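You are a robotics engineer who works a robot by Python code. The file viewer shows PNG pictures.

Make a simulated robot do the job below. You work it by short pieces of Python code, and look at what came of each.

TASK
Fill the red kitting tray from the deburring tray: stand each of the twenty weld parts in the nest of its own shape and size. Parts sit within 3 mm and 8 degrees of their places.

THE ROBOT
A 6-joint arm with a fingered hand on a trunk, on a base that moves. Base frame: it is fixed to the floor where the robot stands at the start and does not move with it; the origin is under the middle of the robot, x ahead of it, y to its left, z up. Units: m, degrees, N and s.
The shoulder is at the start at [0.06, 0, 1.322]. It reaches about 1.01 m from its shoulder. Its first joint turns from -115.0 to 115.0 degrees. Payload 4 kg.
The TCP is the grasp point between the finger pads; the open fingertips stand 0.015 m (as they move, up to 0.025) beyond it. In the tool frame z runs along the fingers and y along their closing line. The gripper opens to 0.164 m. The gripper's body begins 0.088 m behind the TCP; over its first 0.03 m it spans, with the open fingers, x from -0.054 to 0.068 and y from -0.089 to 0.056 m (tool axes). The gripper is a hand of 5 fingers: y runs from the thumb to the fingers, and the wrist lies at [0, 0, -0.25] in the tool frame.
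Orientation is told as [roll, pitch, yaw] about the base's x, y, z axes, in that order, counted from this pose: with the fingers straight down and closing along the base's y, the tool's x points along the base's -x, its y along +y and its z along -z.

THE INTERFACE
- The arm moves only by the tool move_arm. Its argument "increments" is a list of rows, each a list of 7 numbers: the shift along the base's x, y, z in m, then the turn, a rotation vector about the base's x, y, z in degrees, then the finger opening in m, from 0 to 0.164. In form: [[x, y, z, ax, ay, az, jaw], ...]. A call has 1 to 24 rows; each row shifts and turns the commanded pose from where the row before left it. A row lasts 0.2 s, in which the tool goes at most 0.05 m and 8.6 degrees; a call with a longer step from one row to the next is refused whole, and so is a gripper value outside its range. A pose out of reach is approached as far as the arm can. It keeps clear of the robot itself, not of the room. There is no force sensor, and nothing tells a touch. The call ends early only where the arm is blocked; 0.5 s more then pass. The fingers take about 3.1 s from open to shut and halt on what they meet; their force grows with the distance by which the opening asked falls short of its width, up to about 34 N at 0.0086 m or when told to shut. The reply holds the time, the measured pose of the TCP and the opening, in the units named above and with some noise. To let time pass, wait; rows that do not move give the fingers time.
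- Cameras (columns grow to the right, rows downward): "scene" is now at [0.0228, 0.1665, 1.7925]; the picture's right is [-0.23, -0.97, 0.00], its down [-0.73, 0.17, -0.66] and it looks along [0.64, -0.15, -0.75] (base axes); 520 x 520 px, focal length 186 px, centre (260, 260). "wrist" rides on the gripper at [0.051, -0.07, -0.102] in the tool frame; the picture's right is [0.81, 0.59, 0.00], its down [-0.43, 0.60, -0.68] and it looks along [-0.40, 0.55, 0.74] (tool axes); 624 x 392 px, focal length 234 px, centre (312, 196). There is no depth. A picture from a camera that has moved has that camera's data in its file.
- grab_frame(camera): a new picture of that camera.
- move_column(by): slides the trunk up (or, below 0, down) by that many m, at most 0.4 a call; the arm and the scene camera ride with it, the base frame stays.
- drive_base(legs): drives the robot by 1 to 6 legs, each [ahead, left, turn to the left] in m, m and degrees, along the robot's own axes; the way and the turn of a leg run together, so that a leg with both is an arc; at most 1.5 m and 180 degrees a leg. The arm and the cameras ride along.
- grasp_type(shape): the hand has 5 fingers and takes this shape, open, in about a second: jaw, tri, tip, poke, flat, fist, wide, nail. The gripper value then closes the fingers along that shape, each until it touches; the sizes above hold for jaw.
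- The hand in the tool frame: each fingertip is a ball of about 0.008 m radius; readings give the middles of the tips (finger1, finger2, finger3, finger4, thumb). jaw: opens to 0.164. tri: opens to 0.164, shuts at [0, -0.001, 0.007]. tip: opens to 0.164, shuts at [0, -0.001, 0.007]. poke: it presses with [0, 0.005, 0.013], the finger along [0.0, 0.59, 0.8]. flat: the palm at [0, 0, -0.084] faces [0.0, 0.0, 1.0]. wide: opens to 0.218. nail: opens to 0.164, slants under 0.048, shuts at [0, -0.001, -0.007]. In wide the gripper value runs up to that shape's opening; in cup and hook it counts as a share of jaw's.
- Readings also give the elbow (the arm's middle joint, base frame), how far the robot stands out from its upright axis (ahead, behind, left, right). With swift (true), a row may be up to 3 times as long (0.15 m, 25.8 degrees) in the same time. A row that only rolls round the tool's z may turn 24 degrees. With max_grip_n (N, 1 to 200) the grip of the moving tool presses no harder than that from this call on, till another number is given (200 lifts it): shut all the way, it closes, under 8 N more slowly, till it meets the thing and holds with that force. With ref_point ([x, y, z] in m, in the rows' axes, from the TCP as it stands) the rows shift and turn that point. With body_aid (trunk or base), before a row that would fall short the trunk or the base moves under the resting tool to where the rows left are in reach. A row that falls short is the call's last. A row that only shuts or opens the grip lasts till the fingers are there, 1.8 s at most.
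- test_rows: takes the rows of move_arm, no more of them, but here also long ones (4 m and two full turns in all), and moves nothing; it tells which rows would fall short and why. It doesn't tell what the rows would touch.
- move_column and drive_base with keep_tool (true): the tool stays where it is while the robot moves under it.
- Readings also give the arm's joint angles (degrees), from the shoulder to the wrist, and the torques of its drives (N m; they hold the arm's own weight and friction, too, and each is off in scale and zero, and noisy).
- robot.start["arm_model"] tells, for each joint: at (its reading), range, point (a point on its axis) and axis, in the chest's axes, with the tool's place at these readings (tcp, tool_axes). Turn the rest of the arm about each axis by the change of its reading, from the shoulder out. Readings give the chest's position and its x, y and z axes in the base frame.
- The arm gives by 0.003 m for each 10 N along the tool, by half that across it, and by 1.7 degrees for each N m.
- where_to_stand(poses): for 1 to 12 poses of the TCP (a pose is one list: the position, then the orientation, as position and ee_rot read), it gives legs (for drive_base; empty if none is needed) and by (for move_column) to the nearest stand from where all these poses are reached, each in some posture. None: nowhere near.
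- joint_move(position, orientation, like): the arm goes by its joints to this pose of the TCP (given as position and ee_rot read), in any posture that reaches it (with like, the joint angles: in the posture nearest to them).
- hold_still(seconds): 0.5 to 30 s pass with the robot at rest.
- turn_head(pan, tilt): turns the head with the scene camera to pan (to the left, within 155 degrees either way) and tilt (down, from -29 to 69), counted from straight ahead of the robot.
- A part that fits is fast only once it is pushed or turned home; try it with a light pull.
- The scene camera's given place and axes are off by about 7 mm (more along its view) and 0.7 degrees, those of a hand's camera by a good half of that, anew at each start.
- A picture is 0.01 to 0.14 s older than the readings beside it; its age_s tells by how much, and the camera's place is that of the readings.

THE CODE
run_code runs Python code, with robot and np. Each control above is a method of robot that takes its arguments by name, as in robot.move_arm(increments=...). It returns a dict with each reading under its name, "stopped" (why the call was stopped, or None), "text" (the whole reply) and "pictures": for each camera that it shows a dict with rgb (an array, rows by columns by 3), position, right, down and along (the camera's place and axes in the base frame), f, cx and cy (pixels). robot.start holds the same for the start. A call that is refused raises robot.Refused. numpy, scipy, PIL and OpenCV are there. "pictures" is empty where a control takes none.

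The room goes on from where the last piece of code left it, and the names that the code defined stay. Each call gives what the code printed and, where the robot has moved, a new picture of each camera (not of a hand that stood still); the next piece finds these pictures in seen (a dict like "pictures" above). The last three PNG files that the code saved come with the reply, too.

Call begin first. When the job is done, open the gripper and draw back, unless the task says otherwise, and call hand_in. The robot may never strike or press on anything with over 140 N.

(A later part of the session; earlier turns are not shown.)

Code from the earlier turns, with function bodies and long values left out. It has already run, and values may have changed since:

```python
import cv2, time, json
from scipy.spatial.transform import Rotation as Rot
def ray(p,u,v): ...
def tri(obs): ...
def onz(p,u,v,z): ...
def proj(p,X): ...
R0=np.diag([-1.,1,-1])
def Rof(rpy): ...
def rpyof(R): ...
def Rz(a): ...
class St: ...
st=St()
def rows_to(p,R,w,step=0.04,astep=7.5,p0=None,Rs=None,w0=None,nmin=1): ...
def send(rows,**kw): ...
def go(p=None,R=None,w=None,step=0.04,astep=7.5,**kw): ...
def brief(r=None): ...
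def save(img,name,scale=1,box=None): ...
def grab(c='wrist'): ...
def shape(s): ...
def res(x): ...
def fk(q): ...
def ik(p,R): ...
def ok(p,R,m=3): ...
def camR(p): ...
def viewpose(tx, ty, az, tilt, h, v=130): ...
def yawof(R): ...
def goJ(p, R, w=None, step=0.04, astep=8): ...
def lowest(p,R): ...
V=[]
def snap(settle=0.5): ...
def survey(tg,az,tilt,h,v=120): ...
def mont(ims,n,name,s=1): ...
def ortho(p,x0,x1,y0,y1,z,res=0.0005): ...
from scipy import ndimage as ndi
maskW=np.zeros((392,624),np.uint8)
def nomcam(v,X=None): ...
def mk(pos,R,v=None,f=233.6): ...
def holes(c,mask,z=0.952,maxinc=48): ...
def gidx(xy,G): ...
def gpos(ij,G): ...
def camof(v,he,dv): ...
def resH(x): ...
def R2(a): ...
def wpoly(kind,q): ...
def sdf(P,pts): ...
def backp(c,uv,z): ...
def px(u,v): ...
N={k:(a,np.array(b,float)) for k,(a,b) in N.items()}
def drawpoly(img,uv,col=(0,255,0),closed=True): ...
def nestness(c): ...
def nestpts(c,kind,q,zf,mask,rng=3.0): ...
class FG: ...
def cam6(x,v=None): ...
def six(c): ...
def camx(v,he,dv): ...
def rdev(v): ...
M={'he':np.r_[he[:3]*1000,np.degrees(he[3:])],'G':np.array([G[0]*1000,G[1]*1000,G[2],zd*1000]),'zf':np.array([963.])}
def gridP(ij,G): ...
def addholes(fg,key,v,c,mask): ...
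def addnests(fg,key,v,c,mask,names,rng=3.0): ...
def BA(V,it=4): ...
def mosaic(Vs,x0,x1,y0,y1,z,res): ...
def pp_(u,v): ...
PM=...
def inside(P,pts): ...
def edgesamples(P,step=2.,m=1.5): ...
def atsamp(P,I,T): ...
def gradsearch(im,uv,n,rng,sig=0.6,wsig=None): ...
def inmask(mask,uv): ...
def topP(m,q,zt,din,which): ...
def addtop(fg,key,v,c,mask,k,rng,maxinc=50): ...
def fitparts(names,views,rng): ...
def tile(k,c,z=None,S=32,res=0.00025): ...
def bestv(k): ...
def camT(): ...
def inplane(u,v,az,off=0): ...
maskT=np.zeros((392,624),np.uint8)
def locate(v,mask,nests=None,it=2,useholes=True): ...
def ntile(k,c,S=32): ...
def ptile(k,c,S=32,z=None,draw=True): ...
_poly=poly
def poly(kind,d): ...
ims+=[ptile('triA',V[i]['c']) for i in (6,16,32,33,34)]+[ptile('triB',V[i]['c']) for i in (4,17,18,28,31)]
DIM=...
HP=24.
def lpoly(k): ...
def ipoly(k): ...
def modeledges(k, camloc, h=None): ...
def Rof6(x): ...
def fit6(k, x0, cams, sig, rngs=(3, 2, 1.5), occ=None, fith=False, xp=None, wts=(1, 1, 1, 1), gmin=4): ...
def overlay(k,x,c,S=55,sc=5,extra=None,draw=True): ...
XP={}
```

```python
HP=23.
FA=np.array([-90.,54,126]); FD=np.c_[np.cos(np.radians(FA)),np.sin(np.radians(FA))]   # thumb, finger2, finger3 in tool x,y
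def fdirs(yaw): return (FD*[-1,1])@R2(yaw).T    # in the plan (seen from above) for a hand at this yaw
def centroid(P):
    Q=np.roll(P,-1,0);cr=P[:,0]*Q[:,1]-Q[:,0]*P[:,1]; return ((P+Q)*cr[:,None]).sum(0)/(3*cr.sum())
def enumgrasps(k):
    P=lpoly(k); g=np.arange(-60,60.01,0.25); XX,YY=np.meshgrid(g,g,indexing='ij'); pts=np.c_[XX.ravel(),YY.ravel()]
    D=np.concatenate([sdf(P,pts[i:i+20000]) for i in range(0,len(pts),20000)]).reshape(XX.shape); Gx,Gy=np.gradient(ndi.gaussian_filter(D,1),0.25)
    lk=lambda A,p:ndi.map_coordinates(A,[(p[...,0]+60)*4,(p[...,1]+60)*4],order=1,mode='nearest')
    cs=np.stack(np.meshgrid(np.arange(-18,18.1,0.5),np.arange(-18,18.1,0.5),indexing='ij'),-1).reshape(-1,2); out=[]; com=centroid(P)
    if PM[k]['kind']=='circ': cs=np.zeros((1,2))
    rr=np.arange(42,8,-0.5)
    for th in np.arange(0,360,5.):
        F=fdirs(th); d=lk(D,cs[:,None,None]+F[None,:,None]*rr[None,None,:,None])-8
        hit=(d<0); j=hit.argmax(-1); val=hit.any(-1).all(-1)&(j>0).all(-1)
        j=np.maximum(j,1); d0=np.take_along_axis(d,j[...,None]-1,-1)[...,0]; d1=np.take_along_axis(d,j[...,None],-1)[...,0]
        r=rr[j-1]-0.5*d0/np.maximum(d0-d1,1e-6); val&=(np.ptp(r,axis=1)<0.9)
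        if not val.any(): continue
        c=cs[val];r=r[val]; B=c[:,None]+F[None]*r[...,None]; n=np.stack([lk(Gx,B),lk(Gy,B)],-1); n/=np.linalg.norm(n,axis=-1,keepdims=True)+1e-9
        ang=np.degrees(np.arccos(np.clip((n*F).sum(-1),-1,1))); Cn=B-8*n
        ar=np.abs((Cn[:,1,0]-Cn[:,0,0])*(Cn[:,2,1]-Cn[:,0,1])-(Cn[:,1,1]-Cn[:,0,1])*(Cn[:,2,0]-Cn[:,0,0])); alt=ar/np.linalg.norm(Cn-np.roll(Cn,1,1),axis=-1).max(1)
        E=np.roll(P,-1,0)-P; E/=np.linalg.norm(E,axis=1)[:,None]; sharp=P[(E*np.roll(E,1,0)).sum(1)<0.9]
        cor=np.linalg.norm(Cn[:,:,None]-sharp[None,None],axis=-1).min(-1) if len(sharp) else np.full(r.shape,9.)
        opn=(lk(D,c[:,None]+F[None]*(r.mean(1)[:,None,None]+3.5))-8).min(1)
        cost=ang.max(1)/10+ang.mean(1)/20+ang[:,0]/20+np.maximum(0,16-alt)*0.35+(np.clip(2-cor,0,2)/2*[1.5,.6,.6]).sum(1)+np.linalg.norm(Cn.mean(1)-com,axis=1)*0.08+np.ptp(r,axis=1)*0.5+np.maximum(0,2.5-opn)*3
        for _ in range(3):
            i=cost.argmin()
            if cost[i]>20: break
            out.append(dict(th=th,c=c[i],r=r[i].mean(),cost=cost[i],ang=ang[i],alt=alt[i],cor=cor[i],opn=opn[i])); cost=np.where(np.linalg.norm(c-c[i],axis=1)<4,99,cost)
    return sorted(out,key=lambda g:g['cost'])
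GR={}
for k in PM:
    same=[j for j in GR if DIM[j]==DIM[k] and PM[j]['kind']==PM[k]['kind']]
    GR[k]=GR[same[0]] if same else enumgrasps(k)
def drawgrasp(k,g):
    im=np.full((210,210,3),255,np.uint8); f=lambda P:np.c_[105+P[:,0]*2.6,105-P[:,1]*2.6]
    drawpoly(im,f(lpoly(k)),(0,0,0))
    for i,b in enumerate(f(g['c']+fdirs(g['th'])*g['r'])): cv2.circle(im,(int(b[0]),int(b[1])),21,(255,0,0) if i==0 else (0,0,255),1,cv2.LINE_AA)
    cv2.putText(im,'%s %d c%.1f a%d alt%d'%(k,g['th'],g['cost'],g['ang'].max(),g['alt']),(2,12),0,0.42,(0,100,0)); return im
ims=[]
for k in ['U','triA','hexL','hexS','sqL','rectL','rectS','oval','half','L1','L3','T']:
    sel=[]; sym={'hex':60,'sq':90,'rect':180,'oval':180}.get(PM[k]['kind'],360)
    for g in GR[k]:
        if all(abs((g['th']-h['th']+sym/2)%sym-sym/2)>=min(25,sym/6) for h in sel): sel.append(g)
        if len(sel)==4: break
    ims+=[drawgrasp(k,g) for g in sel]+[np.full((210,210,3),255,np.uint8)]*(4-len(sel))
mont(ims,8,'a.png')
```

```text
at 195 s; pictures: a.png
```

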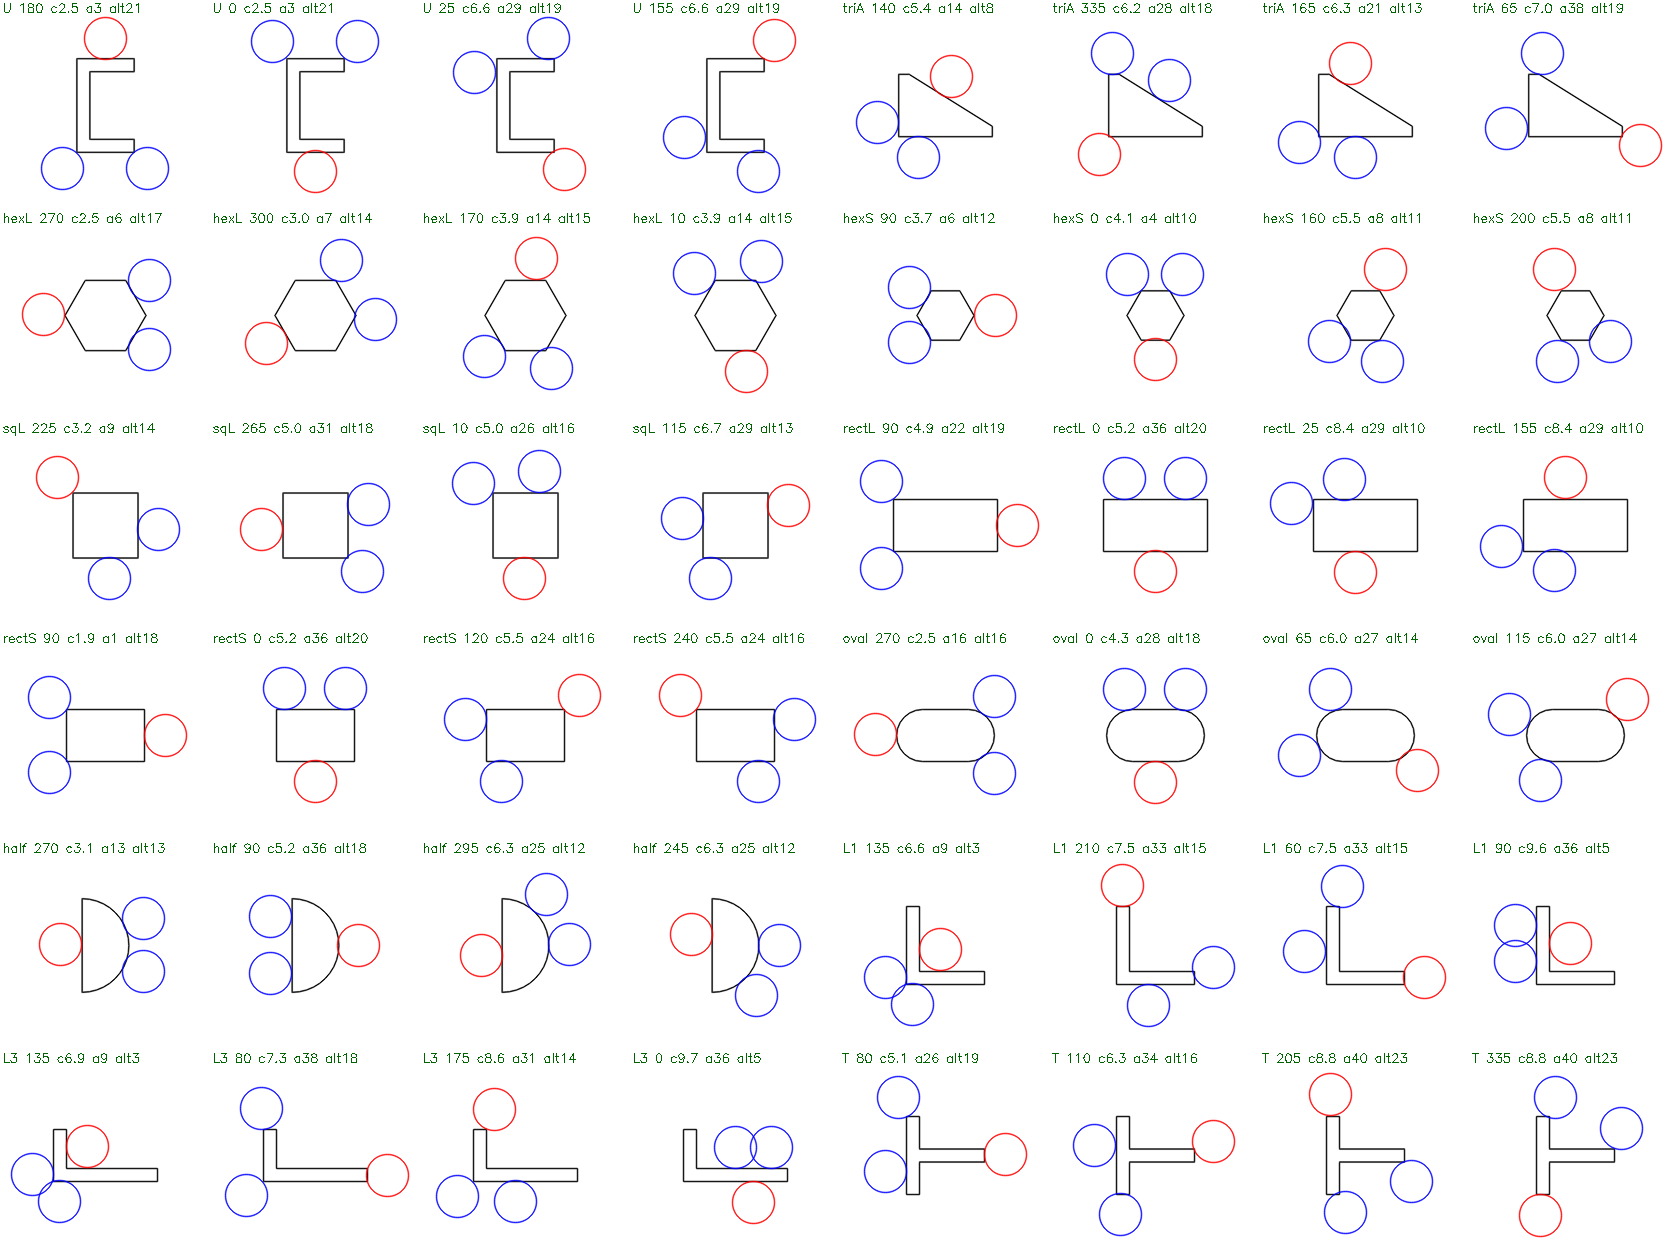

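```python
GD=5.0   # ball centre below the part's top
def partpoly(k,x): return lpoly(k)@R2(x[5]).T+x[:2]
def nestx(n,j=0):
    q=M['n'+n]; sym=SYM[N[n][0]]; return np.r_[q[:2],966,0,0,q[2]+j*sym]
SYM={'circ':5,'hex':60,'sq':90,'rect':180,'oval':180,'gus':360,'L':360,'T':360,'U':360,'half':360}
def strip(a,b,w=3):
    a=np.array(a,float);b=np.array(b,float);e=(b-a)/np.linalg.norm(b-a);n=np.array([-e[1],e[0]])*w; return np.array([a-n,b-n,b+n,a+n])
def un(u,v,i,z=0.962):
    return None
TC=[(581,44.5),(879,72),(848,357),(561,330)]
FIXED=[(strip(TC[i],TC[(i+1)%4]),962.5) for i in range(4)]+[(np.array([[900,375],[1060,345],[1060,520],[900,520.]]),985.),(np.array([[1075,120],[1220,130],[1200,330],[1070,320.]]),1040.),
  (strip((913,65),(905,20),7),962.),(strip((718,28),(703,0),7),962.)]
def spheres(r):
    S=[]
    for F in FD:
        for s in np.linspace(0,1,6): S.append([*(F*(r+13.2*s)),6.6-17.6*s,8.3+min(1,s*4)*1.0])
    for sg in (1,-1):
        S+=[[sg*112,-36,-10,9],[sg*106,-34.5,-6,9],[sg*101,-33,-2,9]]
    return np.array(S)
def clear(xy,yaw,ztcp,r,obst):
    S=spheres(r); P=(S[:,:2]*[-1,1])@R2(yaw).T+xy; z=ztcp-S[:,2]; best=np.array([50.,50.])
    for O,zt in obst:
        if np.linalg.norm(O.mean(0)-xy)>160+np.ptp(O,axis=0).max()/2: continue
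        s=sdf(O,P); d=np.where((s>0)|(z>zt),np.hypot(np.maximum(s,0),np.maximum(z-zt,0)),np.maximum(s,z-zt))-S[:,3]
        best=np.minimum(best,[d[:18].min(),d[18:].min()])
    return best
def wrapyaw(y): return (y+270)%360-270
def tcpfor(g,x): return x[:2]+R2(x[5])@g['c'], wrapyaw(x[5]+g['th'])
def reach(xy,z,yaw,m=6): return ok(np.r_[xy,z]/1000,Rof([0,0,yaw]),2) and abs(ik(np.r_[xy,z]/1000,Rof([0,0,yaw]))[6])<172-m
PLACED={}   # part -> nest
def options(k,n,onbench,filled,maxc=1.5,top=3,sel=None):
    ob1=FIXED+[(partpoly(j,XP[j]),XP[j][2]+12+(3 if abs(XP[j][3])>5 else 0)) for j in onbench if j!=k]; ob2=[(partpoly(j,nestx(j)),978.) for j in filled if j!=n]
    out=[]; gs=[g for g in GR[k] if g['cost']<GR[k][0]['cost']+maxc and (sel is None or sel(g))]; sym=SYM[N[n][0]]
    for g in gs:
        xy,yaw=tcpfor(g,XP[k]); z=XP[k][2]+12-GD+6.6
        if not reach(xy,z,yaw): continue
        c1=clear(xy,yaw,z,g['r']+4.5,ob1)
        if c1.min()<0: continue
        for j in (range(360//sym) if sym>5 else range(0,72,3)):
            xy2,yaw2=tcpfor(g,nestx(n,j))
            if not reach(xy2,985,yaw2): continue
            key=(n,round(yaw2),tuple(np.round(xy2)),round(g['r']),tuple(sorted(filled)))
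            if key not in CC: CC[key]=clear(xy2,yaw2,980-GD+6.6,g['r']+2.5,ob2)
            c2=CC[key]; m=min(c1.min(),c2.min())
            out.append(dict(g=g,j=j,c1=c1,c2=c2,yaw=yaw,yaw2=yaw2,score=g['cost']+0.6*max(0,5-m)+abs(yaw2-yaw)/300+(abs(yaw+90)+abs(yaw2+90))/600))
    return sorted(out,key=lambda o:o['score'])[:top]
CC={}
def showopt(k,o): g=o['g']; print('%-6s th %3d c %s r %.1f cost %.1f | yaw %4.0f clr %s | j %d yaw %4.0f clr %s'%(k,g['th'],g['c'],g['r'],g['cost'],o['yaw'],o['c1'].round(1),o['j'],o['yaw2'],o['c2'].round(1)))
t=time.time()
for k in PM:
    o=options(k,k,list(PM),list(N),top=1)
    if o: showopt(k,o[0])
    else: print(k,'none')
print(time.time()-t)
```

```text
U      th   0 c [0. 2.] r 27.6 cost 2.5 | yaw  -89 clr [14.3  6.2] | j 0 yaw -263 clr [15.5 14.3]
triA   th 175 c [-10.   -2.5] r 20.4 cost 6.7 | yaw -234 clr [5.6 6.9] | j 0 yaw -178 clr [10.1  2.7]
triB   th 170 c [-10.   -2.5] r 19.8 cost 6.4 | yaw  -40 clr [14.5  7.5] | j 0 yaw  -93 clr [10.3  7.5]
c35    th 270 c [0. 0.] r 24.0 cost 0.3 | yaw  -95 clr [19.4 14.5] | j 66 yaw -122 clr [6.8 6.2]
c28    th 270 c [0. 0.] r 21.0 cost 0.7 | yaw  -81 clr [12.8 11.4] | j 0 yaw  -85 clr [14.4 19.8]
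c22    th 225 c [0. 0.] r 18.0 cost 1.9 | yaw -142 clr [ 6.5 23.1] | j 6 yaw -115 clr [11.1  5.2]
c18a   th 180 c [0. 0.] r 16.0 cost 2.6 | yaw -184 clr [ 4.4 10.6] | j 0 yaw -177 clr [12.1 17.2]
c18b   th 270 c [0. 0.] r 16.0 cost 2.6 | yaw  -96 clr [45.7  7.9] | j 0 yaw  -82 clr [13.4 16.5]
hexL   th  30 c [ 0.5 -1. ] r 22.6 cost 2.5 | yaw   44 clr [22.6  8.1] | j 5 yaw    7 clr [8.9 8.3]
hexS   th 330 c [-0.5 -0.5] r 18.2 cost 3.8 | yaw  -14 clr [11.7  7.4] | j 0 yaw  -23 clr [10.9  8.1]
sqL    th 315 c [-2. -2.] r 22.8 cost 3.2 | yaw  -17 clr [ 6.1 12.7] | j 3 yaw -128 clr [4.7 6.6]
sqS none
rectL none
rectS  th  90 c [-1.5  0. ] r 24.7 cost 1.9 | yaw -213 clr [11.7  6. ] | j 1 yaw  -83 clr [ 9.8 10.4]
oval   th  85 c [ 1.5 -1. ] r 25.2 cost 3.5 | yaw   83 clr [2.2 9.5] | j 1 yaw  -88 clr [6.1 7.6]
half   th 270 c [0.5 0. ] r 17.6 cost 3.1 | yaw -218 clr [12.7  6.1] | j 0 yaw -173 clr [ 7.1 10.7]
L1 none
L2 none
L3     th  85 c [-1.  -1.5] r 28.7 cost 7.8 | yaw -208 clr [8.7 1.5] | j 0 yaw    2 clr [14.4  5.9]
T      th  90 c [-2.5 -0.5] r 25.4 cost 5.9 | yaw    8 clr [14.3  5.8] | j 0 yaw  -83 clr [4.5 8. ]
11.42503833770752
at 195 s; pictures: none, as the robot has not moved
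```

```python
def wofr(r): return float((r-7.3)/0.52/1000)
def camH(v):
    c=camT(); return mk(R0@c['position'],R0@camR(c),v)
def fingerspheres(tips):
    S=[]
    for i in (4,1,2):
        t=np.array(tips[i])*1000; F=FD[{4:0,1:1,2:2}[i]]
        for s in np.linspace(0,1,7): S.append([*(t+np.r_[F*13.2*s,-17.6*s]),9.0+min(1,s*3)*2.0])
        for s in np.linspace(0.15,1,7): S.append([*(t+np.r_[F*(13.2+17*s),-17.6-31*s]),12])
    S=np.array(S); S[:,:3]=S[:,:3]@R0/1000; S[:,3]/=1000; return S
def occf(S):
    def f(X,c):
        d=c['position']-X; L=np.linalg.norm(d,axis=1); d=d/L[:,None]; W_=S[None,:,:3]-X[:,None]; t=np.clip((W_*d[:,None]).sum(-1),0,None)
        return (np.linalg.norm(W_-t[...,None]*d[:,None],axis=-1)<S[:,3]).any(1)
    return f
maskF=np.zeros((392,624),np.uint8); maskF[20:300,235:470]=255
def x2T(x): T=np.eye(4);T[:3,:3]=Rof6(x);T[:3,3]=x[:3];return T
def T2x(T):
    z=T[:3,2]; ax=np.cross([0,0,1.],z); s=np.linalg.norm(ax); tv=ax/s*np.arctan2(s,z[2]) if s>1e-12 else np.zeros(3)
    Ry=Rot.from_rotvec(-tv).as_matrix()@T[:3,:3]; return np.r_[T[:3,3],np.degrees(tv[:2]),np.degrees(np.arctan2(Ry[1,0],Ry[0,0]))]
def handT(v): T=np.eye(4);T[:3,:3]=v['Rt']@R0;T[:3,3]=v['pt'];return T
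def tipmask(v):
    m=maskT.copy(); c=camH(v)
    for s in fingerspheres(v['rd']['fingertips']):
        u=proj(c,s[:3]); cv2.circle(m,(int(u[0]),int(u[1])),int(3+233.6*s[3]/((s[:3]-c['position'])@c['along'])),0,-1)
    return m
def maskparts(m,c,objs):
    for k,x in objs:
        P=lpoly(k); P=P*1.0; X=np.vstack([np.c_[P,np.full(len(P),z)] for z in (-12,12)])@Rof6(x).T+x[:3]
        if (((X/1000-c['position'])@c['along'])<0.02).any(): continue
        hull=cv2.convexHull(np.clip(proj(c,X/1000),-2000,2000).astype(np.int32)); cv2.fillConvexPoly(m,hull,0); cv2.polylines(m,[hull],True,0,5)
    return m
def look(held=None,settle=0.5):
    v=snap(settle); dv=rdev(v); v['Rt']=Rot.from_rotvec(dv[3:6],degrees=True).as_matrix()@v['R']; v['pt']=v['tcp']*1000+dv[:3]
    c=camx(v,M['he'],dv); objs=[(k,XP[k]) for k in XP if held is None or k!=held[0]]
    if held is not None: objs.append((held[0],T2x(handT(v)@x2T(held[1]))))
    m=maskparts(tipmask(v),c,objs); v['m']=m
    free=[n for n in N if n not in PLACED.values() and np.hypot(*(M['n'+n][:2]-c['position'][:2]*1000))<170]
    locate(v,m,free); return v
def seepart(k,v,sig=(2,2,.3,.3,.3,3),rngs=(4,2.5,1.5)):
    xh=T2x(np.linalg.inv(handT(v))@x2T(XP[k])); xh,info=fit6(k,xh,[(camH(v),maskF)],sig,rngs,occ=occf(fingerspheres(v['rd']['fingertips'])))
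    return xh,T2x(handT(v)@x2T(xh)),info
ZS=1.055
def travel(xy,yaw,w=None):
    if st.p[2]<ZS-0.005: go(np.r_[st.p[:2],ZS],step=0.03)
    return goJ(np.r_[np.array(xy)/1000,ZS],Rof([0,0,yaw]),w)
def corr(v,xy,z,yaw=None,gain=1.):
    # shift the commanded pose by the error seen in v
    d=np.r_[xy,z]-v['pt']; R=st.R
    if yaw is not None:
        e=Rot.from_matrix(Rof([0,0,yaw])@v['Rt'].T).as_rotvec(); R=Rot.from_rotvec(e*gain).as_matrix()@st.R
    return st.p+d/1000*gain,R
def approach(k,o,gd=GD,extra=5.0):
    g=o['g']; xy,yaw=tcpfor(g,XP[k]); zg=XP[k][2]+12-gd+6.6
    travel(xy,yaw,wofr(g['r']+extra)); go(np.r_[xy,zg+gd+8+6]/1000,step=0.03)
    v=look(); xh,x,info=seepart(k,v); print('hover',v['n'],'seen-map',(x-XP[k]).round(1),info['n'],info['med']); im=[overlay(k,xh,camH(v))]
    if np.hypot(*(x-XP[k])[:2])>3: print('large shift'); return v,im,False
    XP[k][:2]=x[:2]
    if PM[k]['kind']!='circ': XP[k][5]=x[5]
    xy,yaw=tcpfor(g,XP[k]); p,R=corr(v,xy,zg,yaw); go(np.r_[p[:2],st.p[2]],R); go(p,step=0.012)
    for i in range(3):
        v=look(); xh,x,info=seepart(k,v,rngs=(2.5,1.5)); xy,_=tcpfor(g,x); e=np.r_[xy,zg]-v['pt']; print('down',v['n'],'seen-map',(x-XP[k]).round(1),'err',e.round(1),info['n'],info['med'])
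        if np.hypot(*e[:2])<0.8 and abs(e[2])<0.9 or i==2: break
        go(*corr(v,xy,zg))
    im.append(overlay(k,xh,camH(v))); v['xh']=xh
    return v,im,True
shape('tri')
k='c28'; o=options(k,k,list(PM),[],top=1)[0]; showopt(k,o)
v,im,okk=approach(k,o); mont(im,2,'a.png'); brief()
```

```text
c28    th 270 c [0. 0.] r 21.0 cost 0.7 | yaw  -81 clr [12.8 11.4] | j 0 yaw  -85 clr [50. 50.]
hover (0, 0) seen-map [ 0.  0.  0. -0. -0.  0.] [0, 0, 0, 0] [None, None, None, None]
down (0, 0) seen-map [ 0.2 -1.2  0.  -0.   0.  -0. ] err [ 0.7 -1.8  0.8] [4, 0, 0, 1] [0.33, None, None, 0.19]
down (0, 0) seen-map [-0.8  0.3 -0.  -0.   0.   0. ] err [-2.   1.5  0.5] [4, 1, 0, 0] [0.51, 0.17, None, None]
down (0, 0) seen-map [-1.8  0.5 -0.   0.   0.   0. ] err [-0.2 -0.   0.3] [4, 0, 0, 0] [0.49, None, None, None]
t 205.3 pos [0.6111, 0.2702, 0.9798] rot [0.1, 0.2, -81.2] w 0.0361 | cmd [0.6083 0.2692 0.983 ] [ -0.1001  -0.1999 -81.1216] J [-40.7, 44.8, 0.0, 121.3, 0.4, 13.7, 31.4]
at 205 s; pictures: scene, wrist, a.png
```

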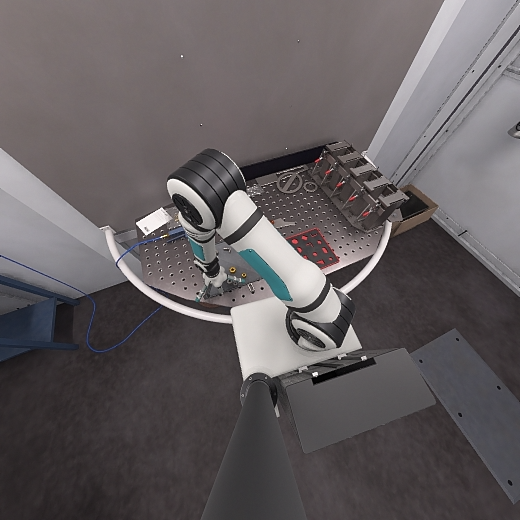

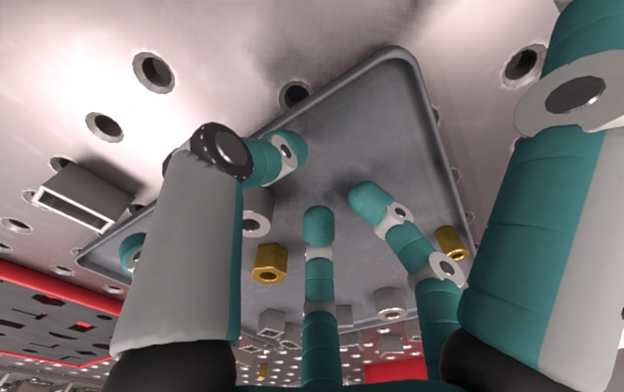

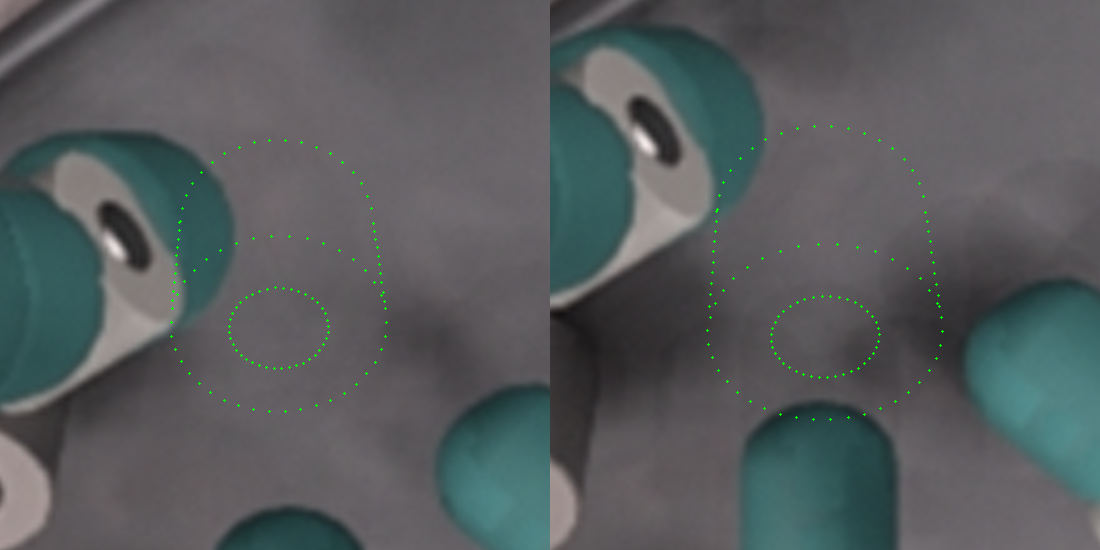

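```python
s0=seen['scene']; w0=seen['wrist']
go(np.r_[st.p[:2],1.07],step=0.02); v=snap(); s=grab('scene')
save(v,'a.png',2.5); save(np.hstack([s0['rgb'][220:320,170:290],s['rgb'][220:320,170:290]]),'b.png',7); save(w0,'c.png',2.5)
```

```text
at 207 s; pictures: scene, wrist, a.png, b.png, c.png
```

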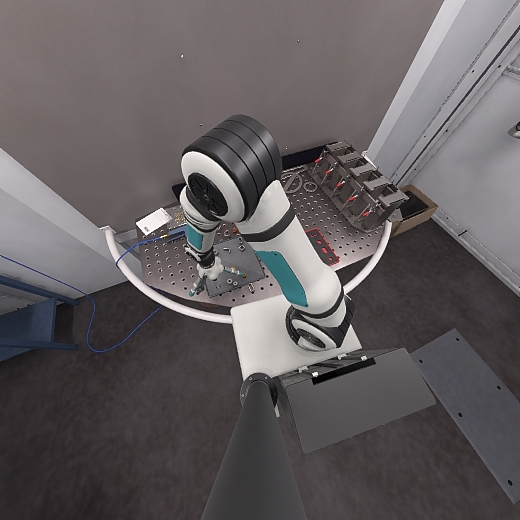

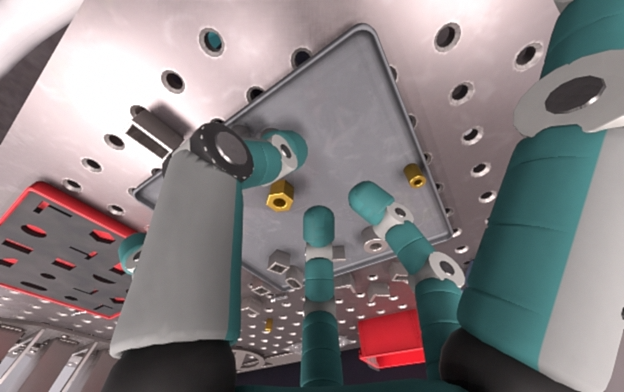

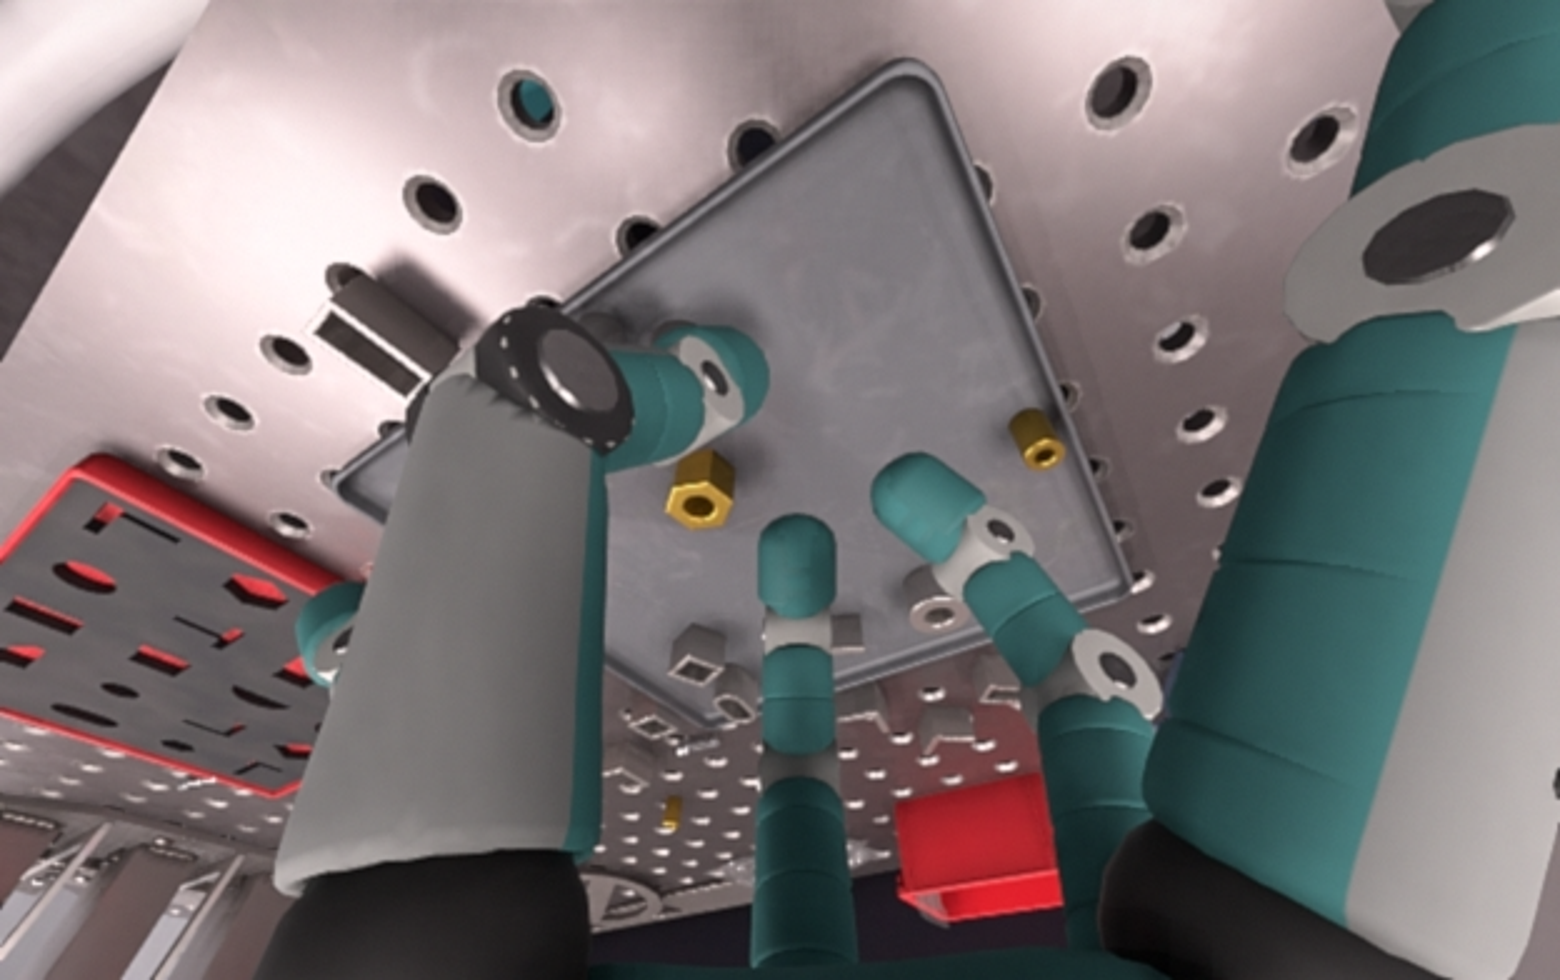

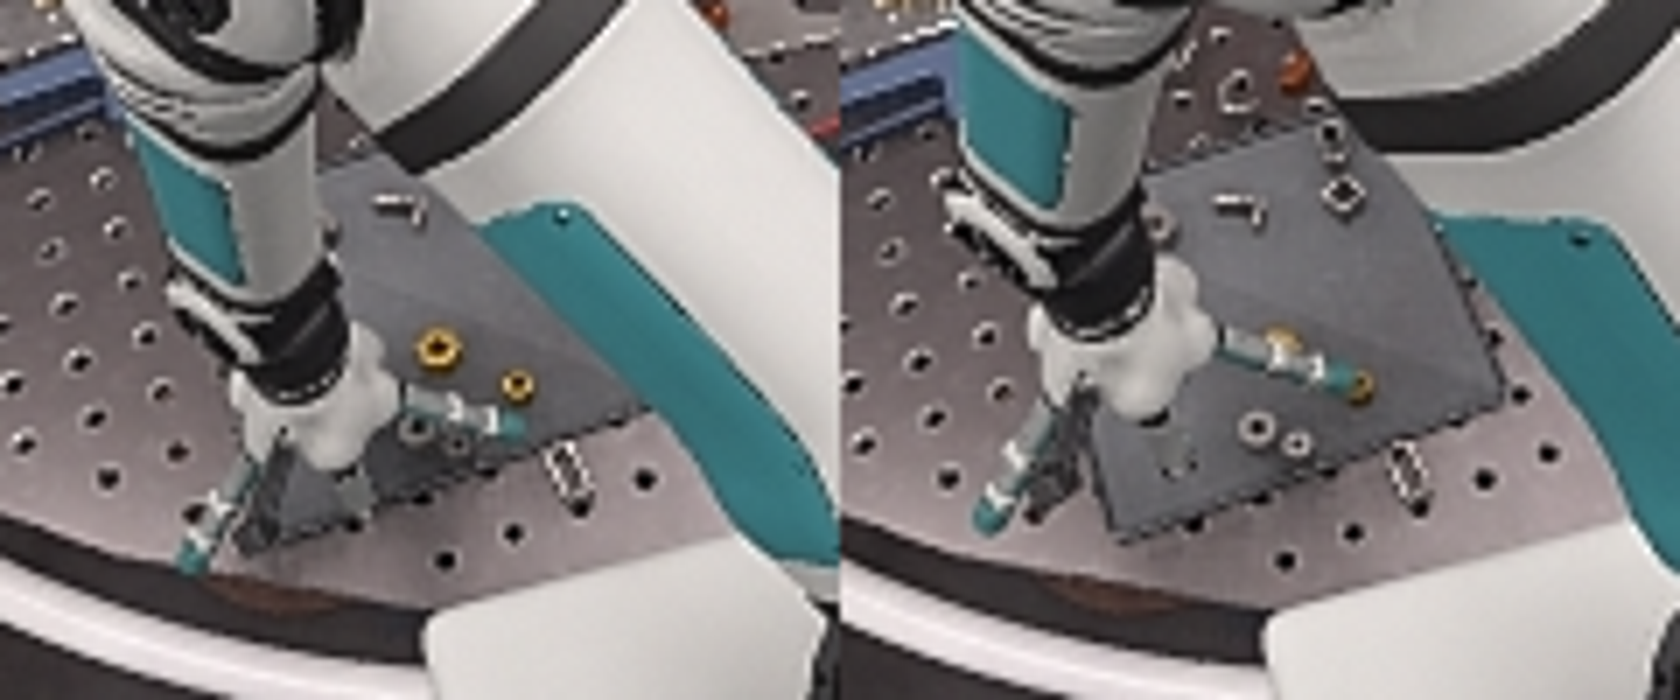

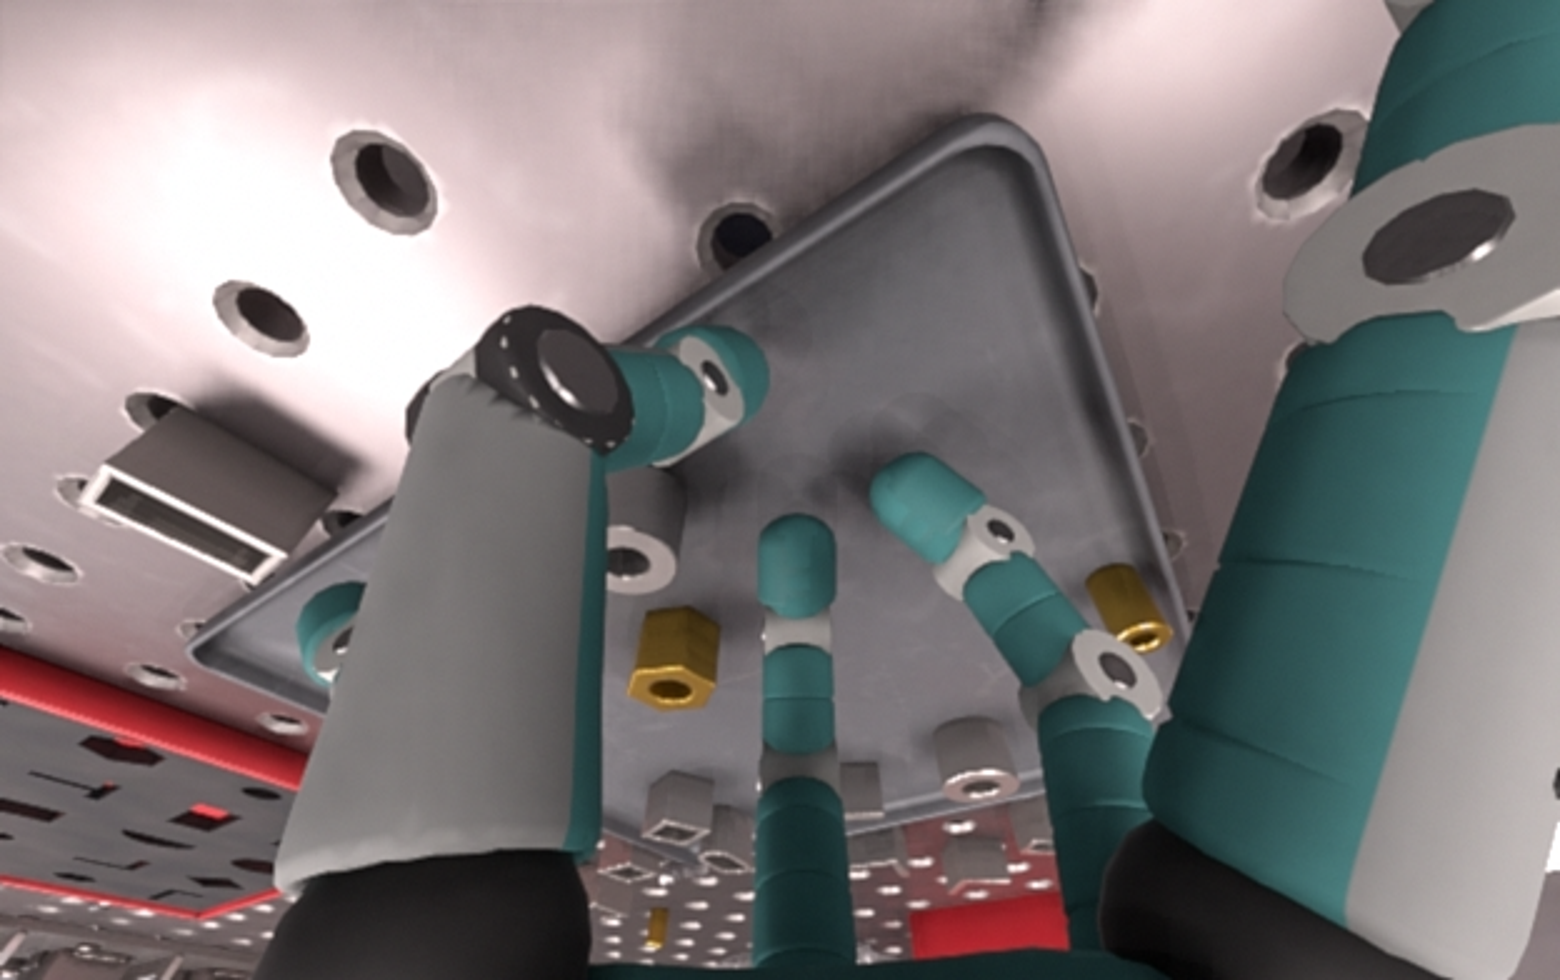

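```python
def wlook(t,az,h=0.2,v_=100):
    p,R=viewpose(t[0]/1000,t[1]/1000,az,0,h,v_); r=goJ(p,R); v=snap()
    c=camx(v,M['he'],rdev(v)); m=maskparts(maskW.copy(),c,list(XP.items()))
    locate(v,m,[n for n in N if n not in PLACED.values() and np.hypot(*(M['n'+n][:2]-c['position'][:2]*1000))<220]); return v
def drawall(v,sc=2.5):
    c=v['c']; im=cv2.resize(v['rgb'],None,fx=sc,fy=sc,interpolation=cv2.INTER_CUBIC)
    for k,x in XP.items():
        P=lpoly(k); X=(np.c_[P,np.full(len(P),11.5)]@Rof6(x).T+x[:3])/1000
        if (((X-c['position'])@c['along'])>0.03).all(): drawpoly(im,np.clip(proj(c,X),-3000,3000)*sc-0.5)
    return im[:int(300*sc),int(110*sc):int(510*sc)]
shape('wide')
W1=[wlook((620,220),0),wlook((630,220),-100),wlook((860,120),-10,0.24),wlook((680,-170),-10,0.26)]
print([w['n'] for w in W1],[(w['dv']-rdev(w)).round(1) for w in W1])
mont([drawall(w,2.2) for w in W1],2,'a.png')
```

```text
[(0, 0), (0, 0), (10, 0), (4, 16)] [array([0., 0., 0., 0., 0., 0.]), array([0., 0., 0., 0., 0., 0.]), array([-0.2,  0.6,  0.2,  0. , -0. , -0. ]), array([-0.3, -0.2,  0.6, -0. ,  0. , -0. ])]
at 220 s; pictures: scene, wrist, a.png
```

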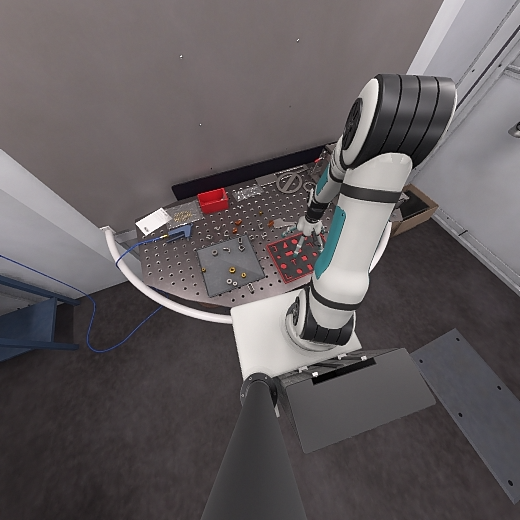

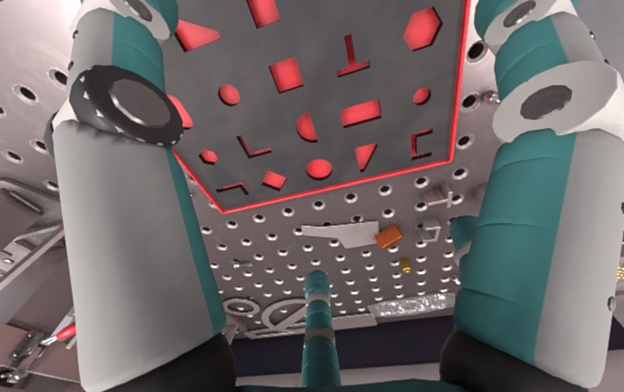

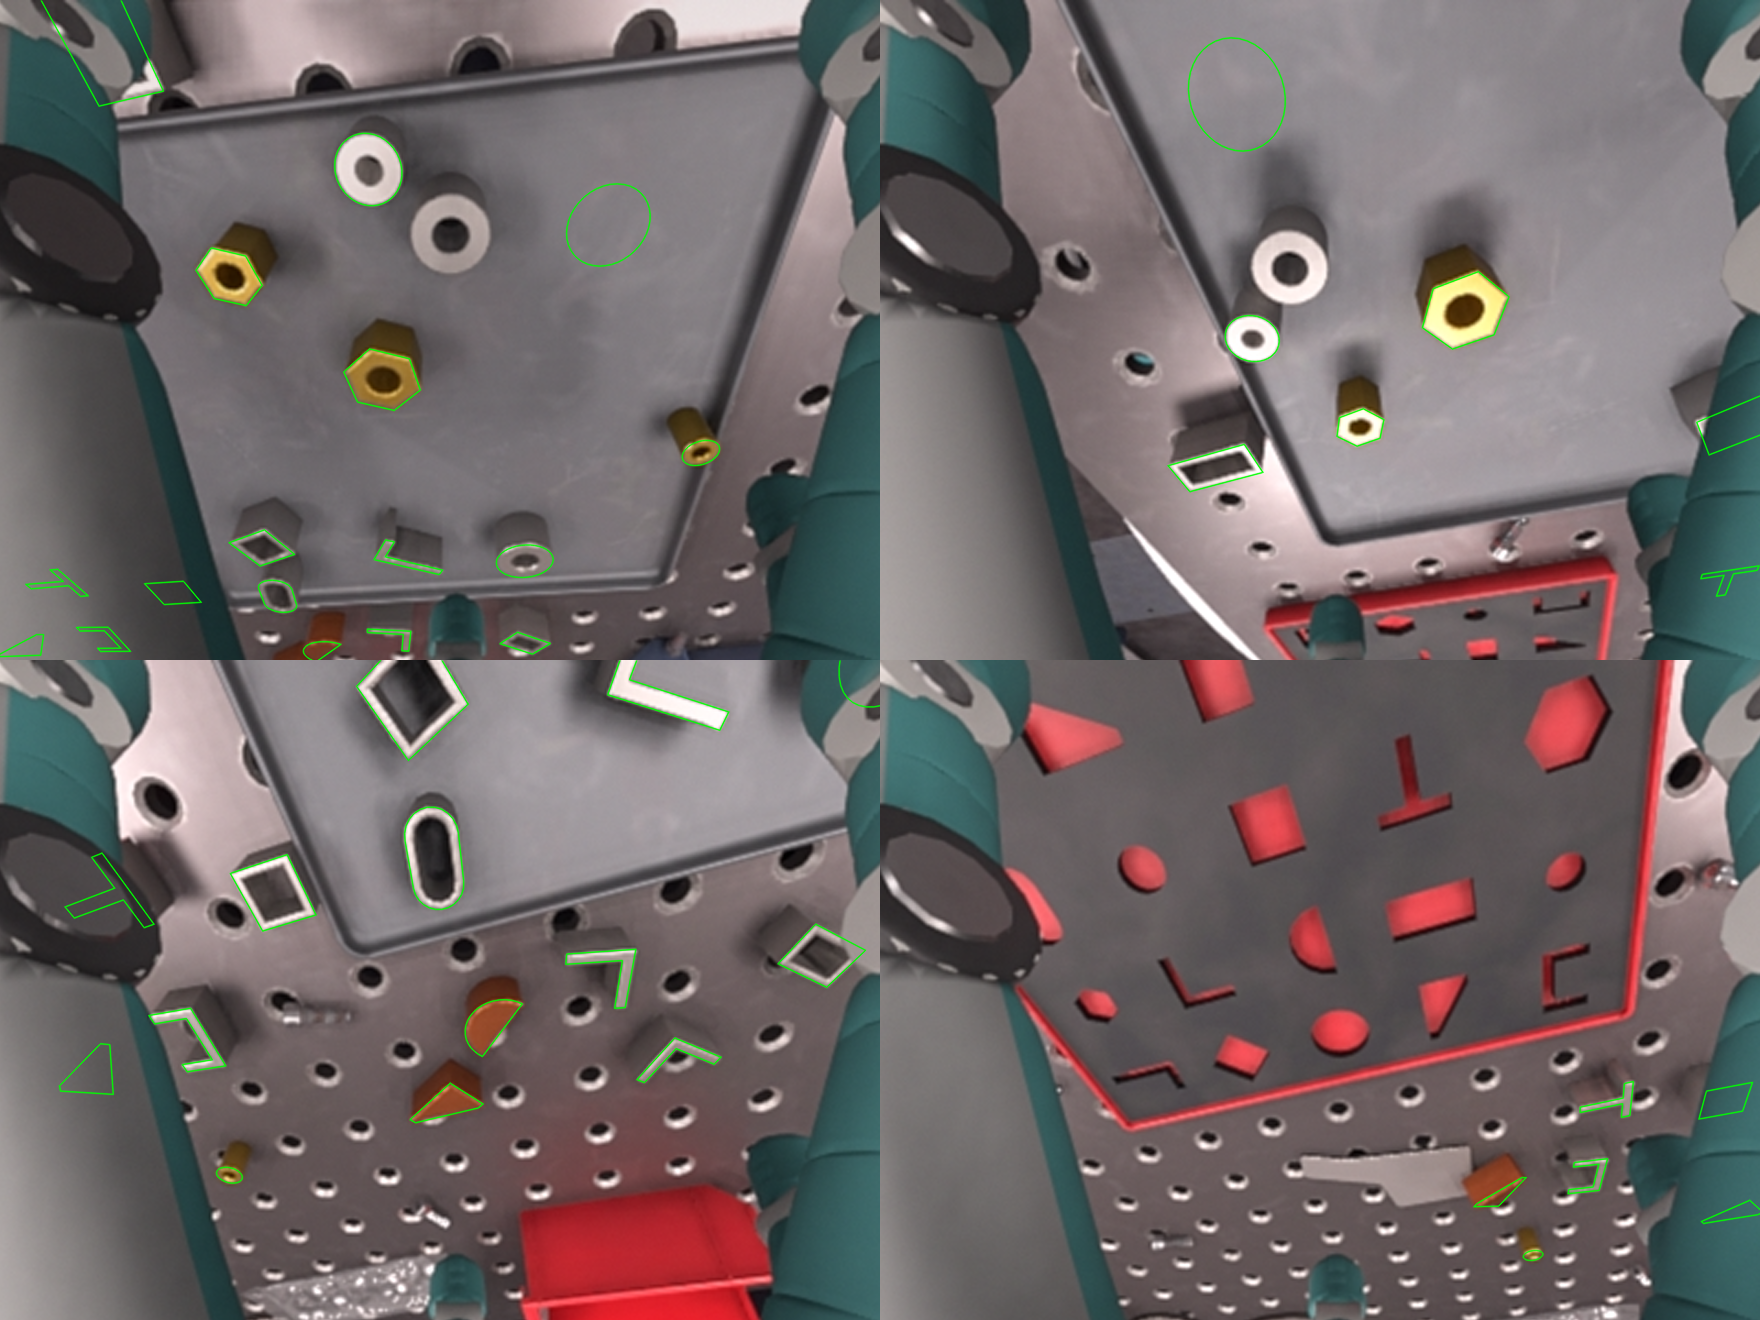

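```python
def shape(s):
    r=robot.grasp_type(shape=s); st.last=r; st.w=0.216 if s=='wide' else 0.164; st.shape=s; return r
X=onz(W1[0]['c'],450/2.2+110,233/2.2,0.9775)*1000
x,info=fit6('c28',np.r_[X[:2],966,0,0,0],[(W1[0]['c'],maskW),(W1[1]['c'],maskW)],[3,3,1,1,1,.1]); print(x,info); XP['c28']=np.r_[x[:2],966,0,0,0]
def good(info): return info['n'][0]>=18 and info['med'][0]<0.5
def approach(k,o,gd=GD,extra=4.5):
    g=o['g']; xy,yaw=tcpfor(g,XP[k]); zg=XP[k][2]+12-gd+6.6; w=wofr(g['r']+extra)
    if abs(st.w-w)>0.03:
        if st.p[2]<ZS-0.005: go(np.r_[st.p[:2],ZS],step=0.03)
        go(w=w)
    travel(xy,yaw,w); go(np.r_[xy,zg+gd+8+8]/1000,step=0.02)
    v=look(); xh,x,info=seepart(k,v); print('hover',v['n'],'seen-map',(x-XP[k]).round(1),info['n'],info['med']); im=[overlay(k,xh,camH(v))]
    if np.hypot(*(x-XP[k])[:2])>3 or not good(info): print('PART NOT WHERE EXPECTED'); return v,im,False
    XP[k][:2]=x[:2]
    if PM[k]['kind']!='circ': XP[k][5]=x[5]
    xy,yaw=tcpfor(g,XP[k]); p,R=corr(v,xy,zg,yaw); go(np.r_[p[:2],st.p[2]],R); go(p,step=0.012)
    for i in range(4):
        v=look(); xh,x,info=seepart(k,v,rngs=(2.5,1.5)); xy,_=tcpfor(g,x); e=np.r_[xy,zg]-v['pt']; print('down',v['n'],'seen-map',(x-XP[k]).round(1),'err',e.round(1),info['n'],info['med'])
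        if not good(info): im.append(overlay(k,xh,camH(v))); print('BAD FIT'); return v,im,False
        if np.hypot(*e[:2])<0.8 and abs(e[2])<0.9 or i==3: break
        go(*corr(v,xy,zg))
    im.append(overlay(k,xh,camH(v))); v['xh']=xh
    return v,im,True
shape('tri')
k='c28'; o=options(k,k,list(PM),[],top=1)[0]; showopt(k,o)
v,im,okk=approach(k,o); mont(im,2,'a.png'); brief()
```

```text
[616.2316 219.3363 965.7472   0.3004   0.1005  -0.0002] {'sd': array([0.081 , 0.1115, 0.1718, 0.5259, 0.3973, 0.1   , 0.001 ]), 'n': [80, 80, 30, 33], 'med': [0.32, 0.21, 0.15, 0.58], 'h': np.float64(23.00000037562682)}
c28    th 225 c [0. 0.] r 21.0 cost 0.7 | yaw -135 clr [ 5.1 20.4] | j 0 yaw -130 clr [50. 50.]
hover (0, 0) seen-map [-0.1  0.6 -0.2  0.3  0.  -1.6] [33, 40, 12, 11] [0.27, 0.21, 0.28, 0.2]
down (0, 0) seen-map [ 0.3 -1.4 -0.1  0.2  0.1 -0.8] err [-0.6  0.2 -0.9] [39, 40, 5, 16] [0.23, 0.16, 0.18, 0.32]
t 229.9 pos [0.617, 0.2183, 0.9805] rot [0.1, 0.0, -134.9] w 0.0349 | cmd [0.6147 0.2187 0.9833] [  -0.1      -0.0002 -135.1   ] J [-34.4, 43.3, 0.0, 126.0, -0.4, 10.5, 79.6]
at 230 s; pictures: scene, wrist, a.png
```

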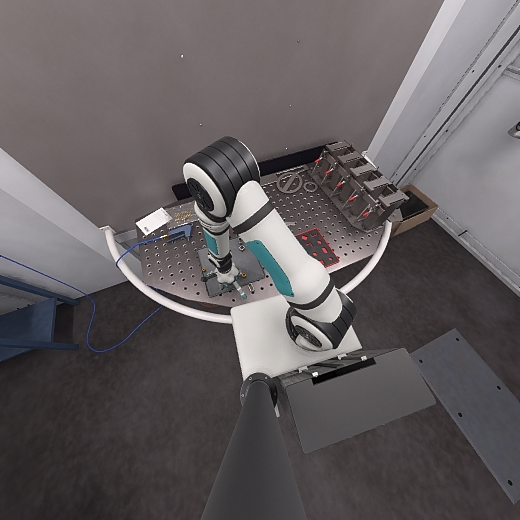

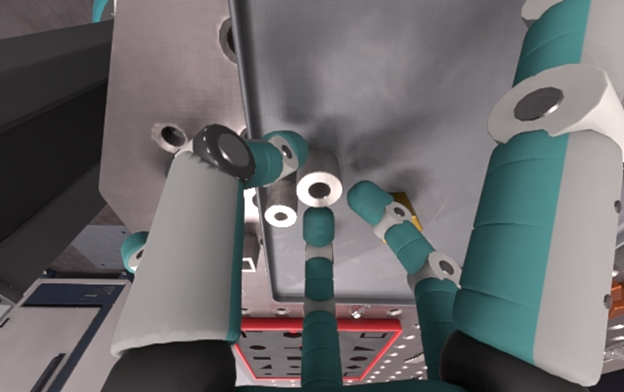

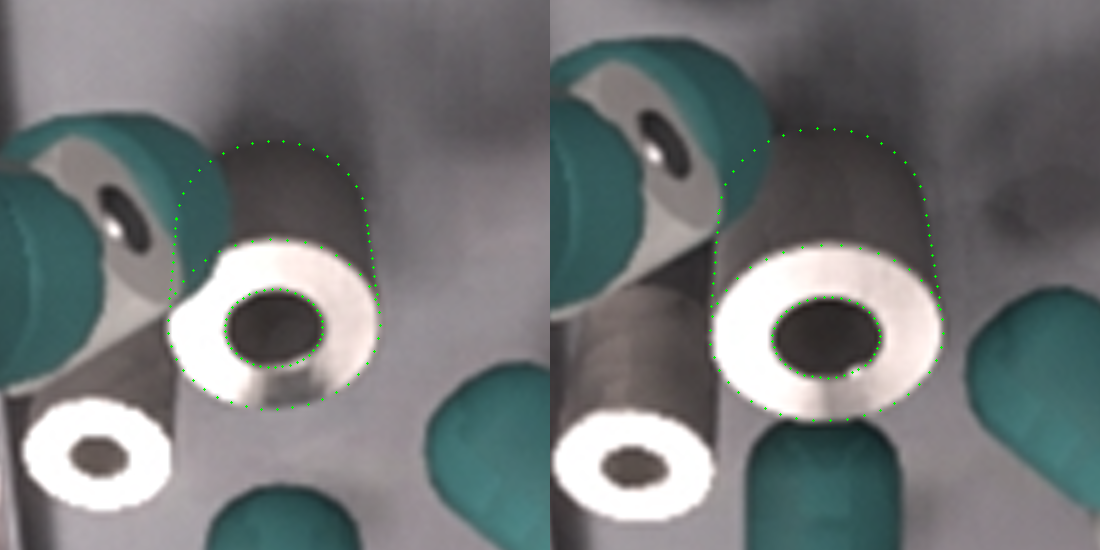

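```python
def tips(r=None): return (np.array((r or st.last)['fingertips'])*1000).round(1).tolist()
def fitheld(k,xh,vs,sig=(2,2,.5,2,2,3),rngs=(3,2,1.5),xp=None):
    return fit6(k,xh,[(camH(v),maskF) for v in vs],sig,rngs,occ=occf(fingerspheres(vs[-1]['rd']['fingertips'])),xp=xp)
xh0=v['xh']; print(xh0.round(2),tips())
r=go(w=0.0,max_grip_n=10); print(r['time_s'],r['width'],tips())
v1=look((k,xh0)); xh1,info=fitheld(k,xh0,[v1]); print(xh1.round(2),info,st.last['width'],tips())
go(st.p+[0,0,0.024],step=0.008); v2=look((k,xh1)); xh2,info=fitheld(k,xh1,[v2]); print(xh2.round(2),info,st.last['width'],tips())
mont([overlay(k,xh1,camH(v1)),overlay(k,xh2,camH(v2))],2,'a.png')
```

```text
[  0.26  -0.62 -14.58  -0.29   0.03 134.11] [[109.2, -36.9, -8.1], [15.2, 19.5, 5.8], [-15.0, 19.6, 5.7], [-109.2, -35.5, -7.3], [0.0, -26.7, 7.5]]
231.4 0.0217 [[101.7, -33.0, -2.1], [11.1, 15.0, 6.0], [-11.7, 15.5, 6.7], [-102.0, -33.3, -2.3], [-0.1, -17.1, 6.1]]
[  0.18   0.86 -14.33   0.29   0.39 134.33] {'sd': array([0.2351, 0.3604, 0.3788, 0.6997, 0.5754, 2.9741, 0.001 ]), 'n': [21, 40, 2, 5], 'med': [0.13, 0.27, 0.58, 0.18], 'h': np.float64(23.00000077688824)} 0.0217 [[94.0, -30.3, 3.1], [11.1, 15.0, 6.0], [-11.7, 15.5, 6.7], [-93.7, -30.0, 2.7], [-0.1, -17.1, 6.1]]
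[  0.14   0.64 -14.2   -0.24   0.3  134.37] {'sd': array([0.126 , 0.2385, 0.2995, 0.4573, 0.3166, 2.8901, 0.001 ]), 'n': [22, 40, 11, 8], 'med': [0.19, 0.23, 0.11, 0.06], 'h': np.float64(23.000001950955063)} 0.0217 [[90.5, -29.8, 4.5], [11.1, 15.0, 6.0], [-11.7, 15.5, 6.7], [-90.5, -28.9, 5.1], [-0.1, -17.1, 6.1]]
at 234 s; pictures: scene, wrist, a.png
```

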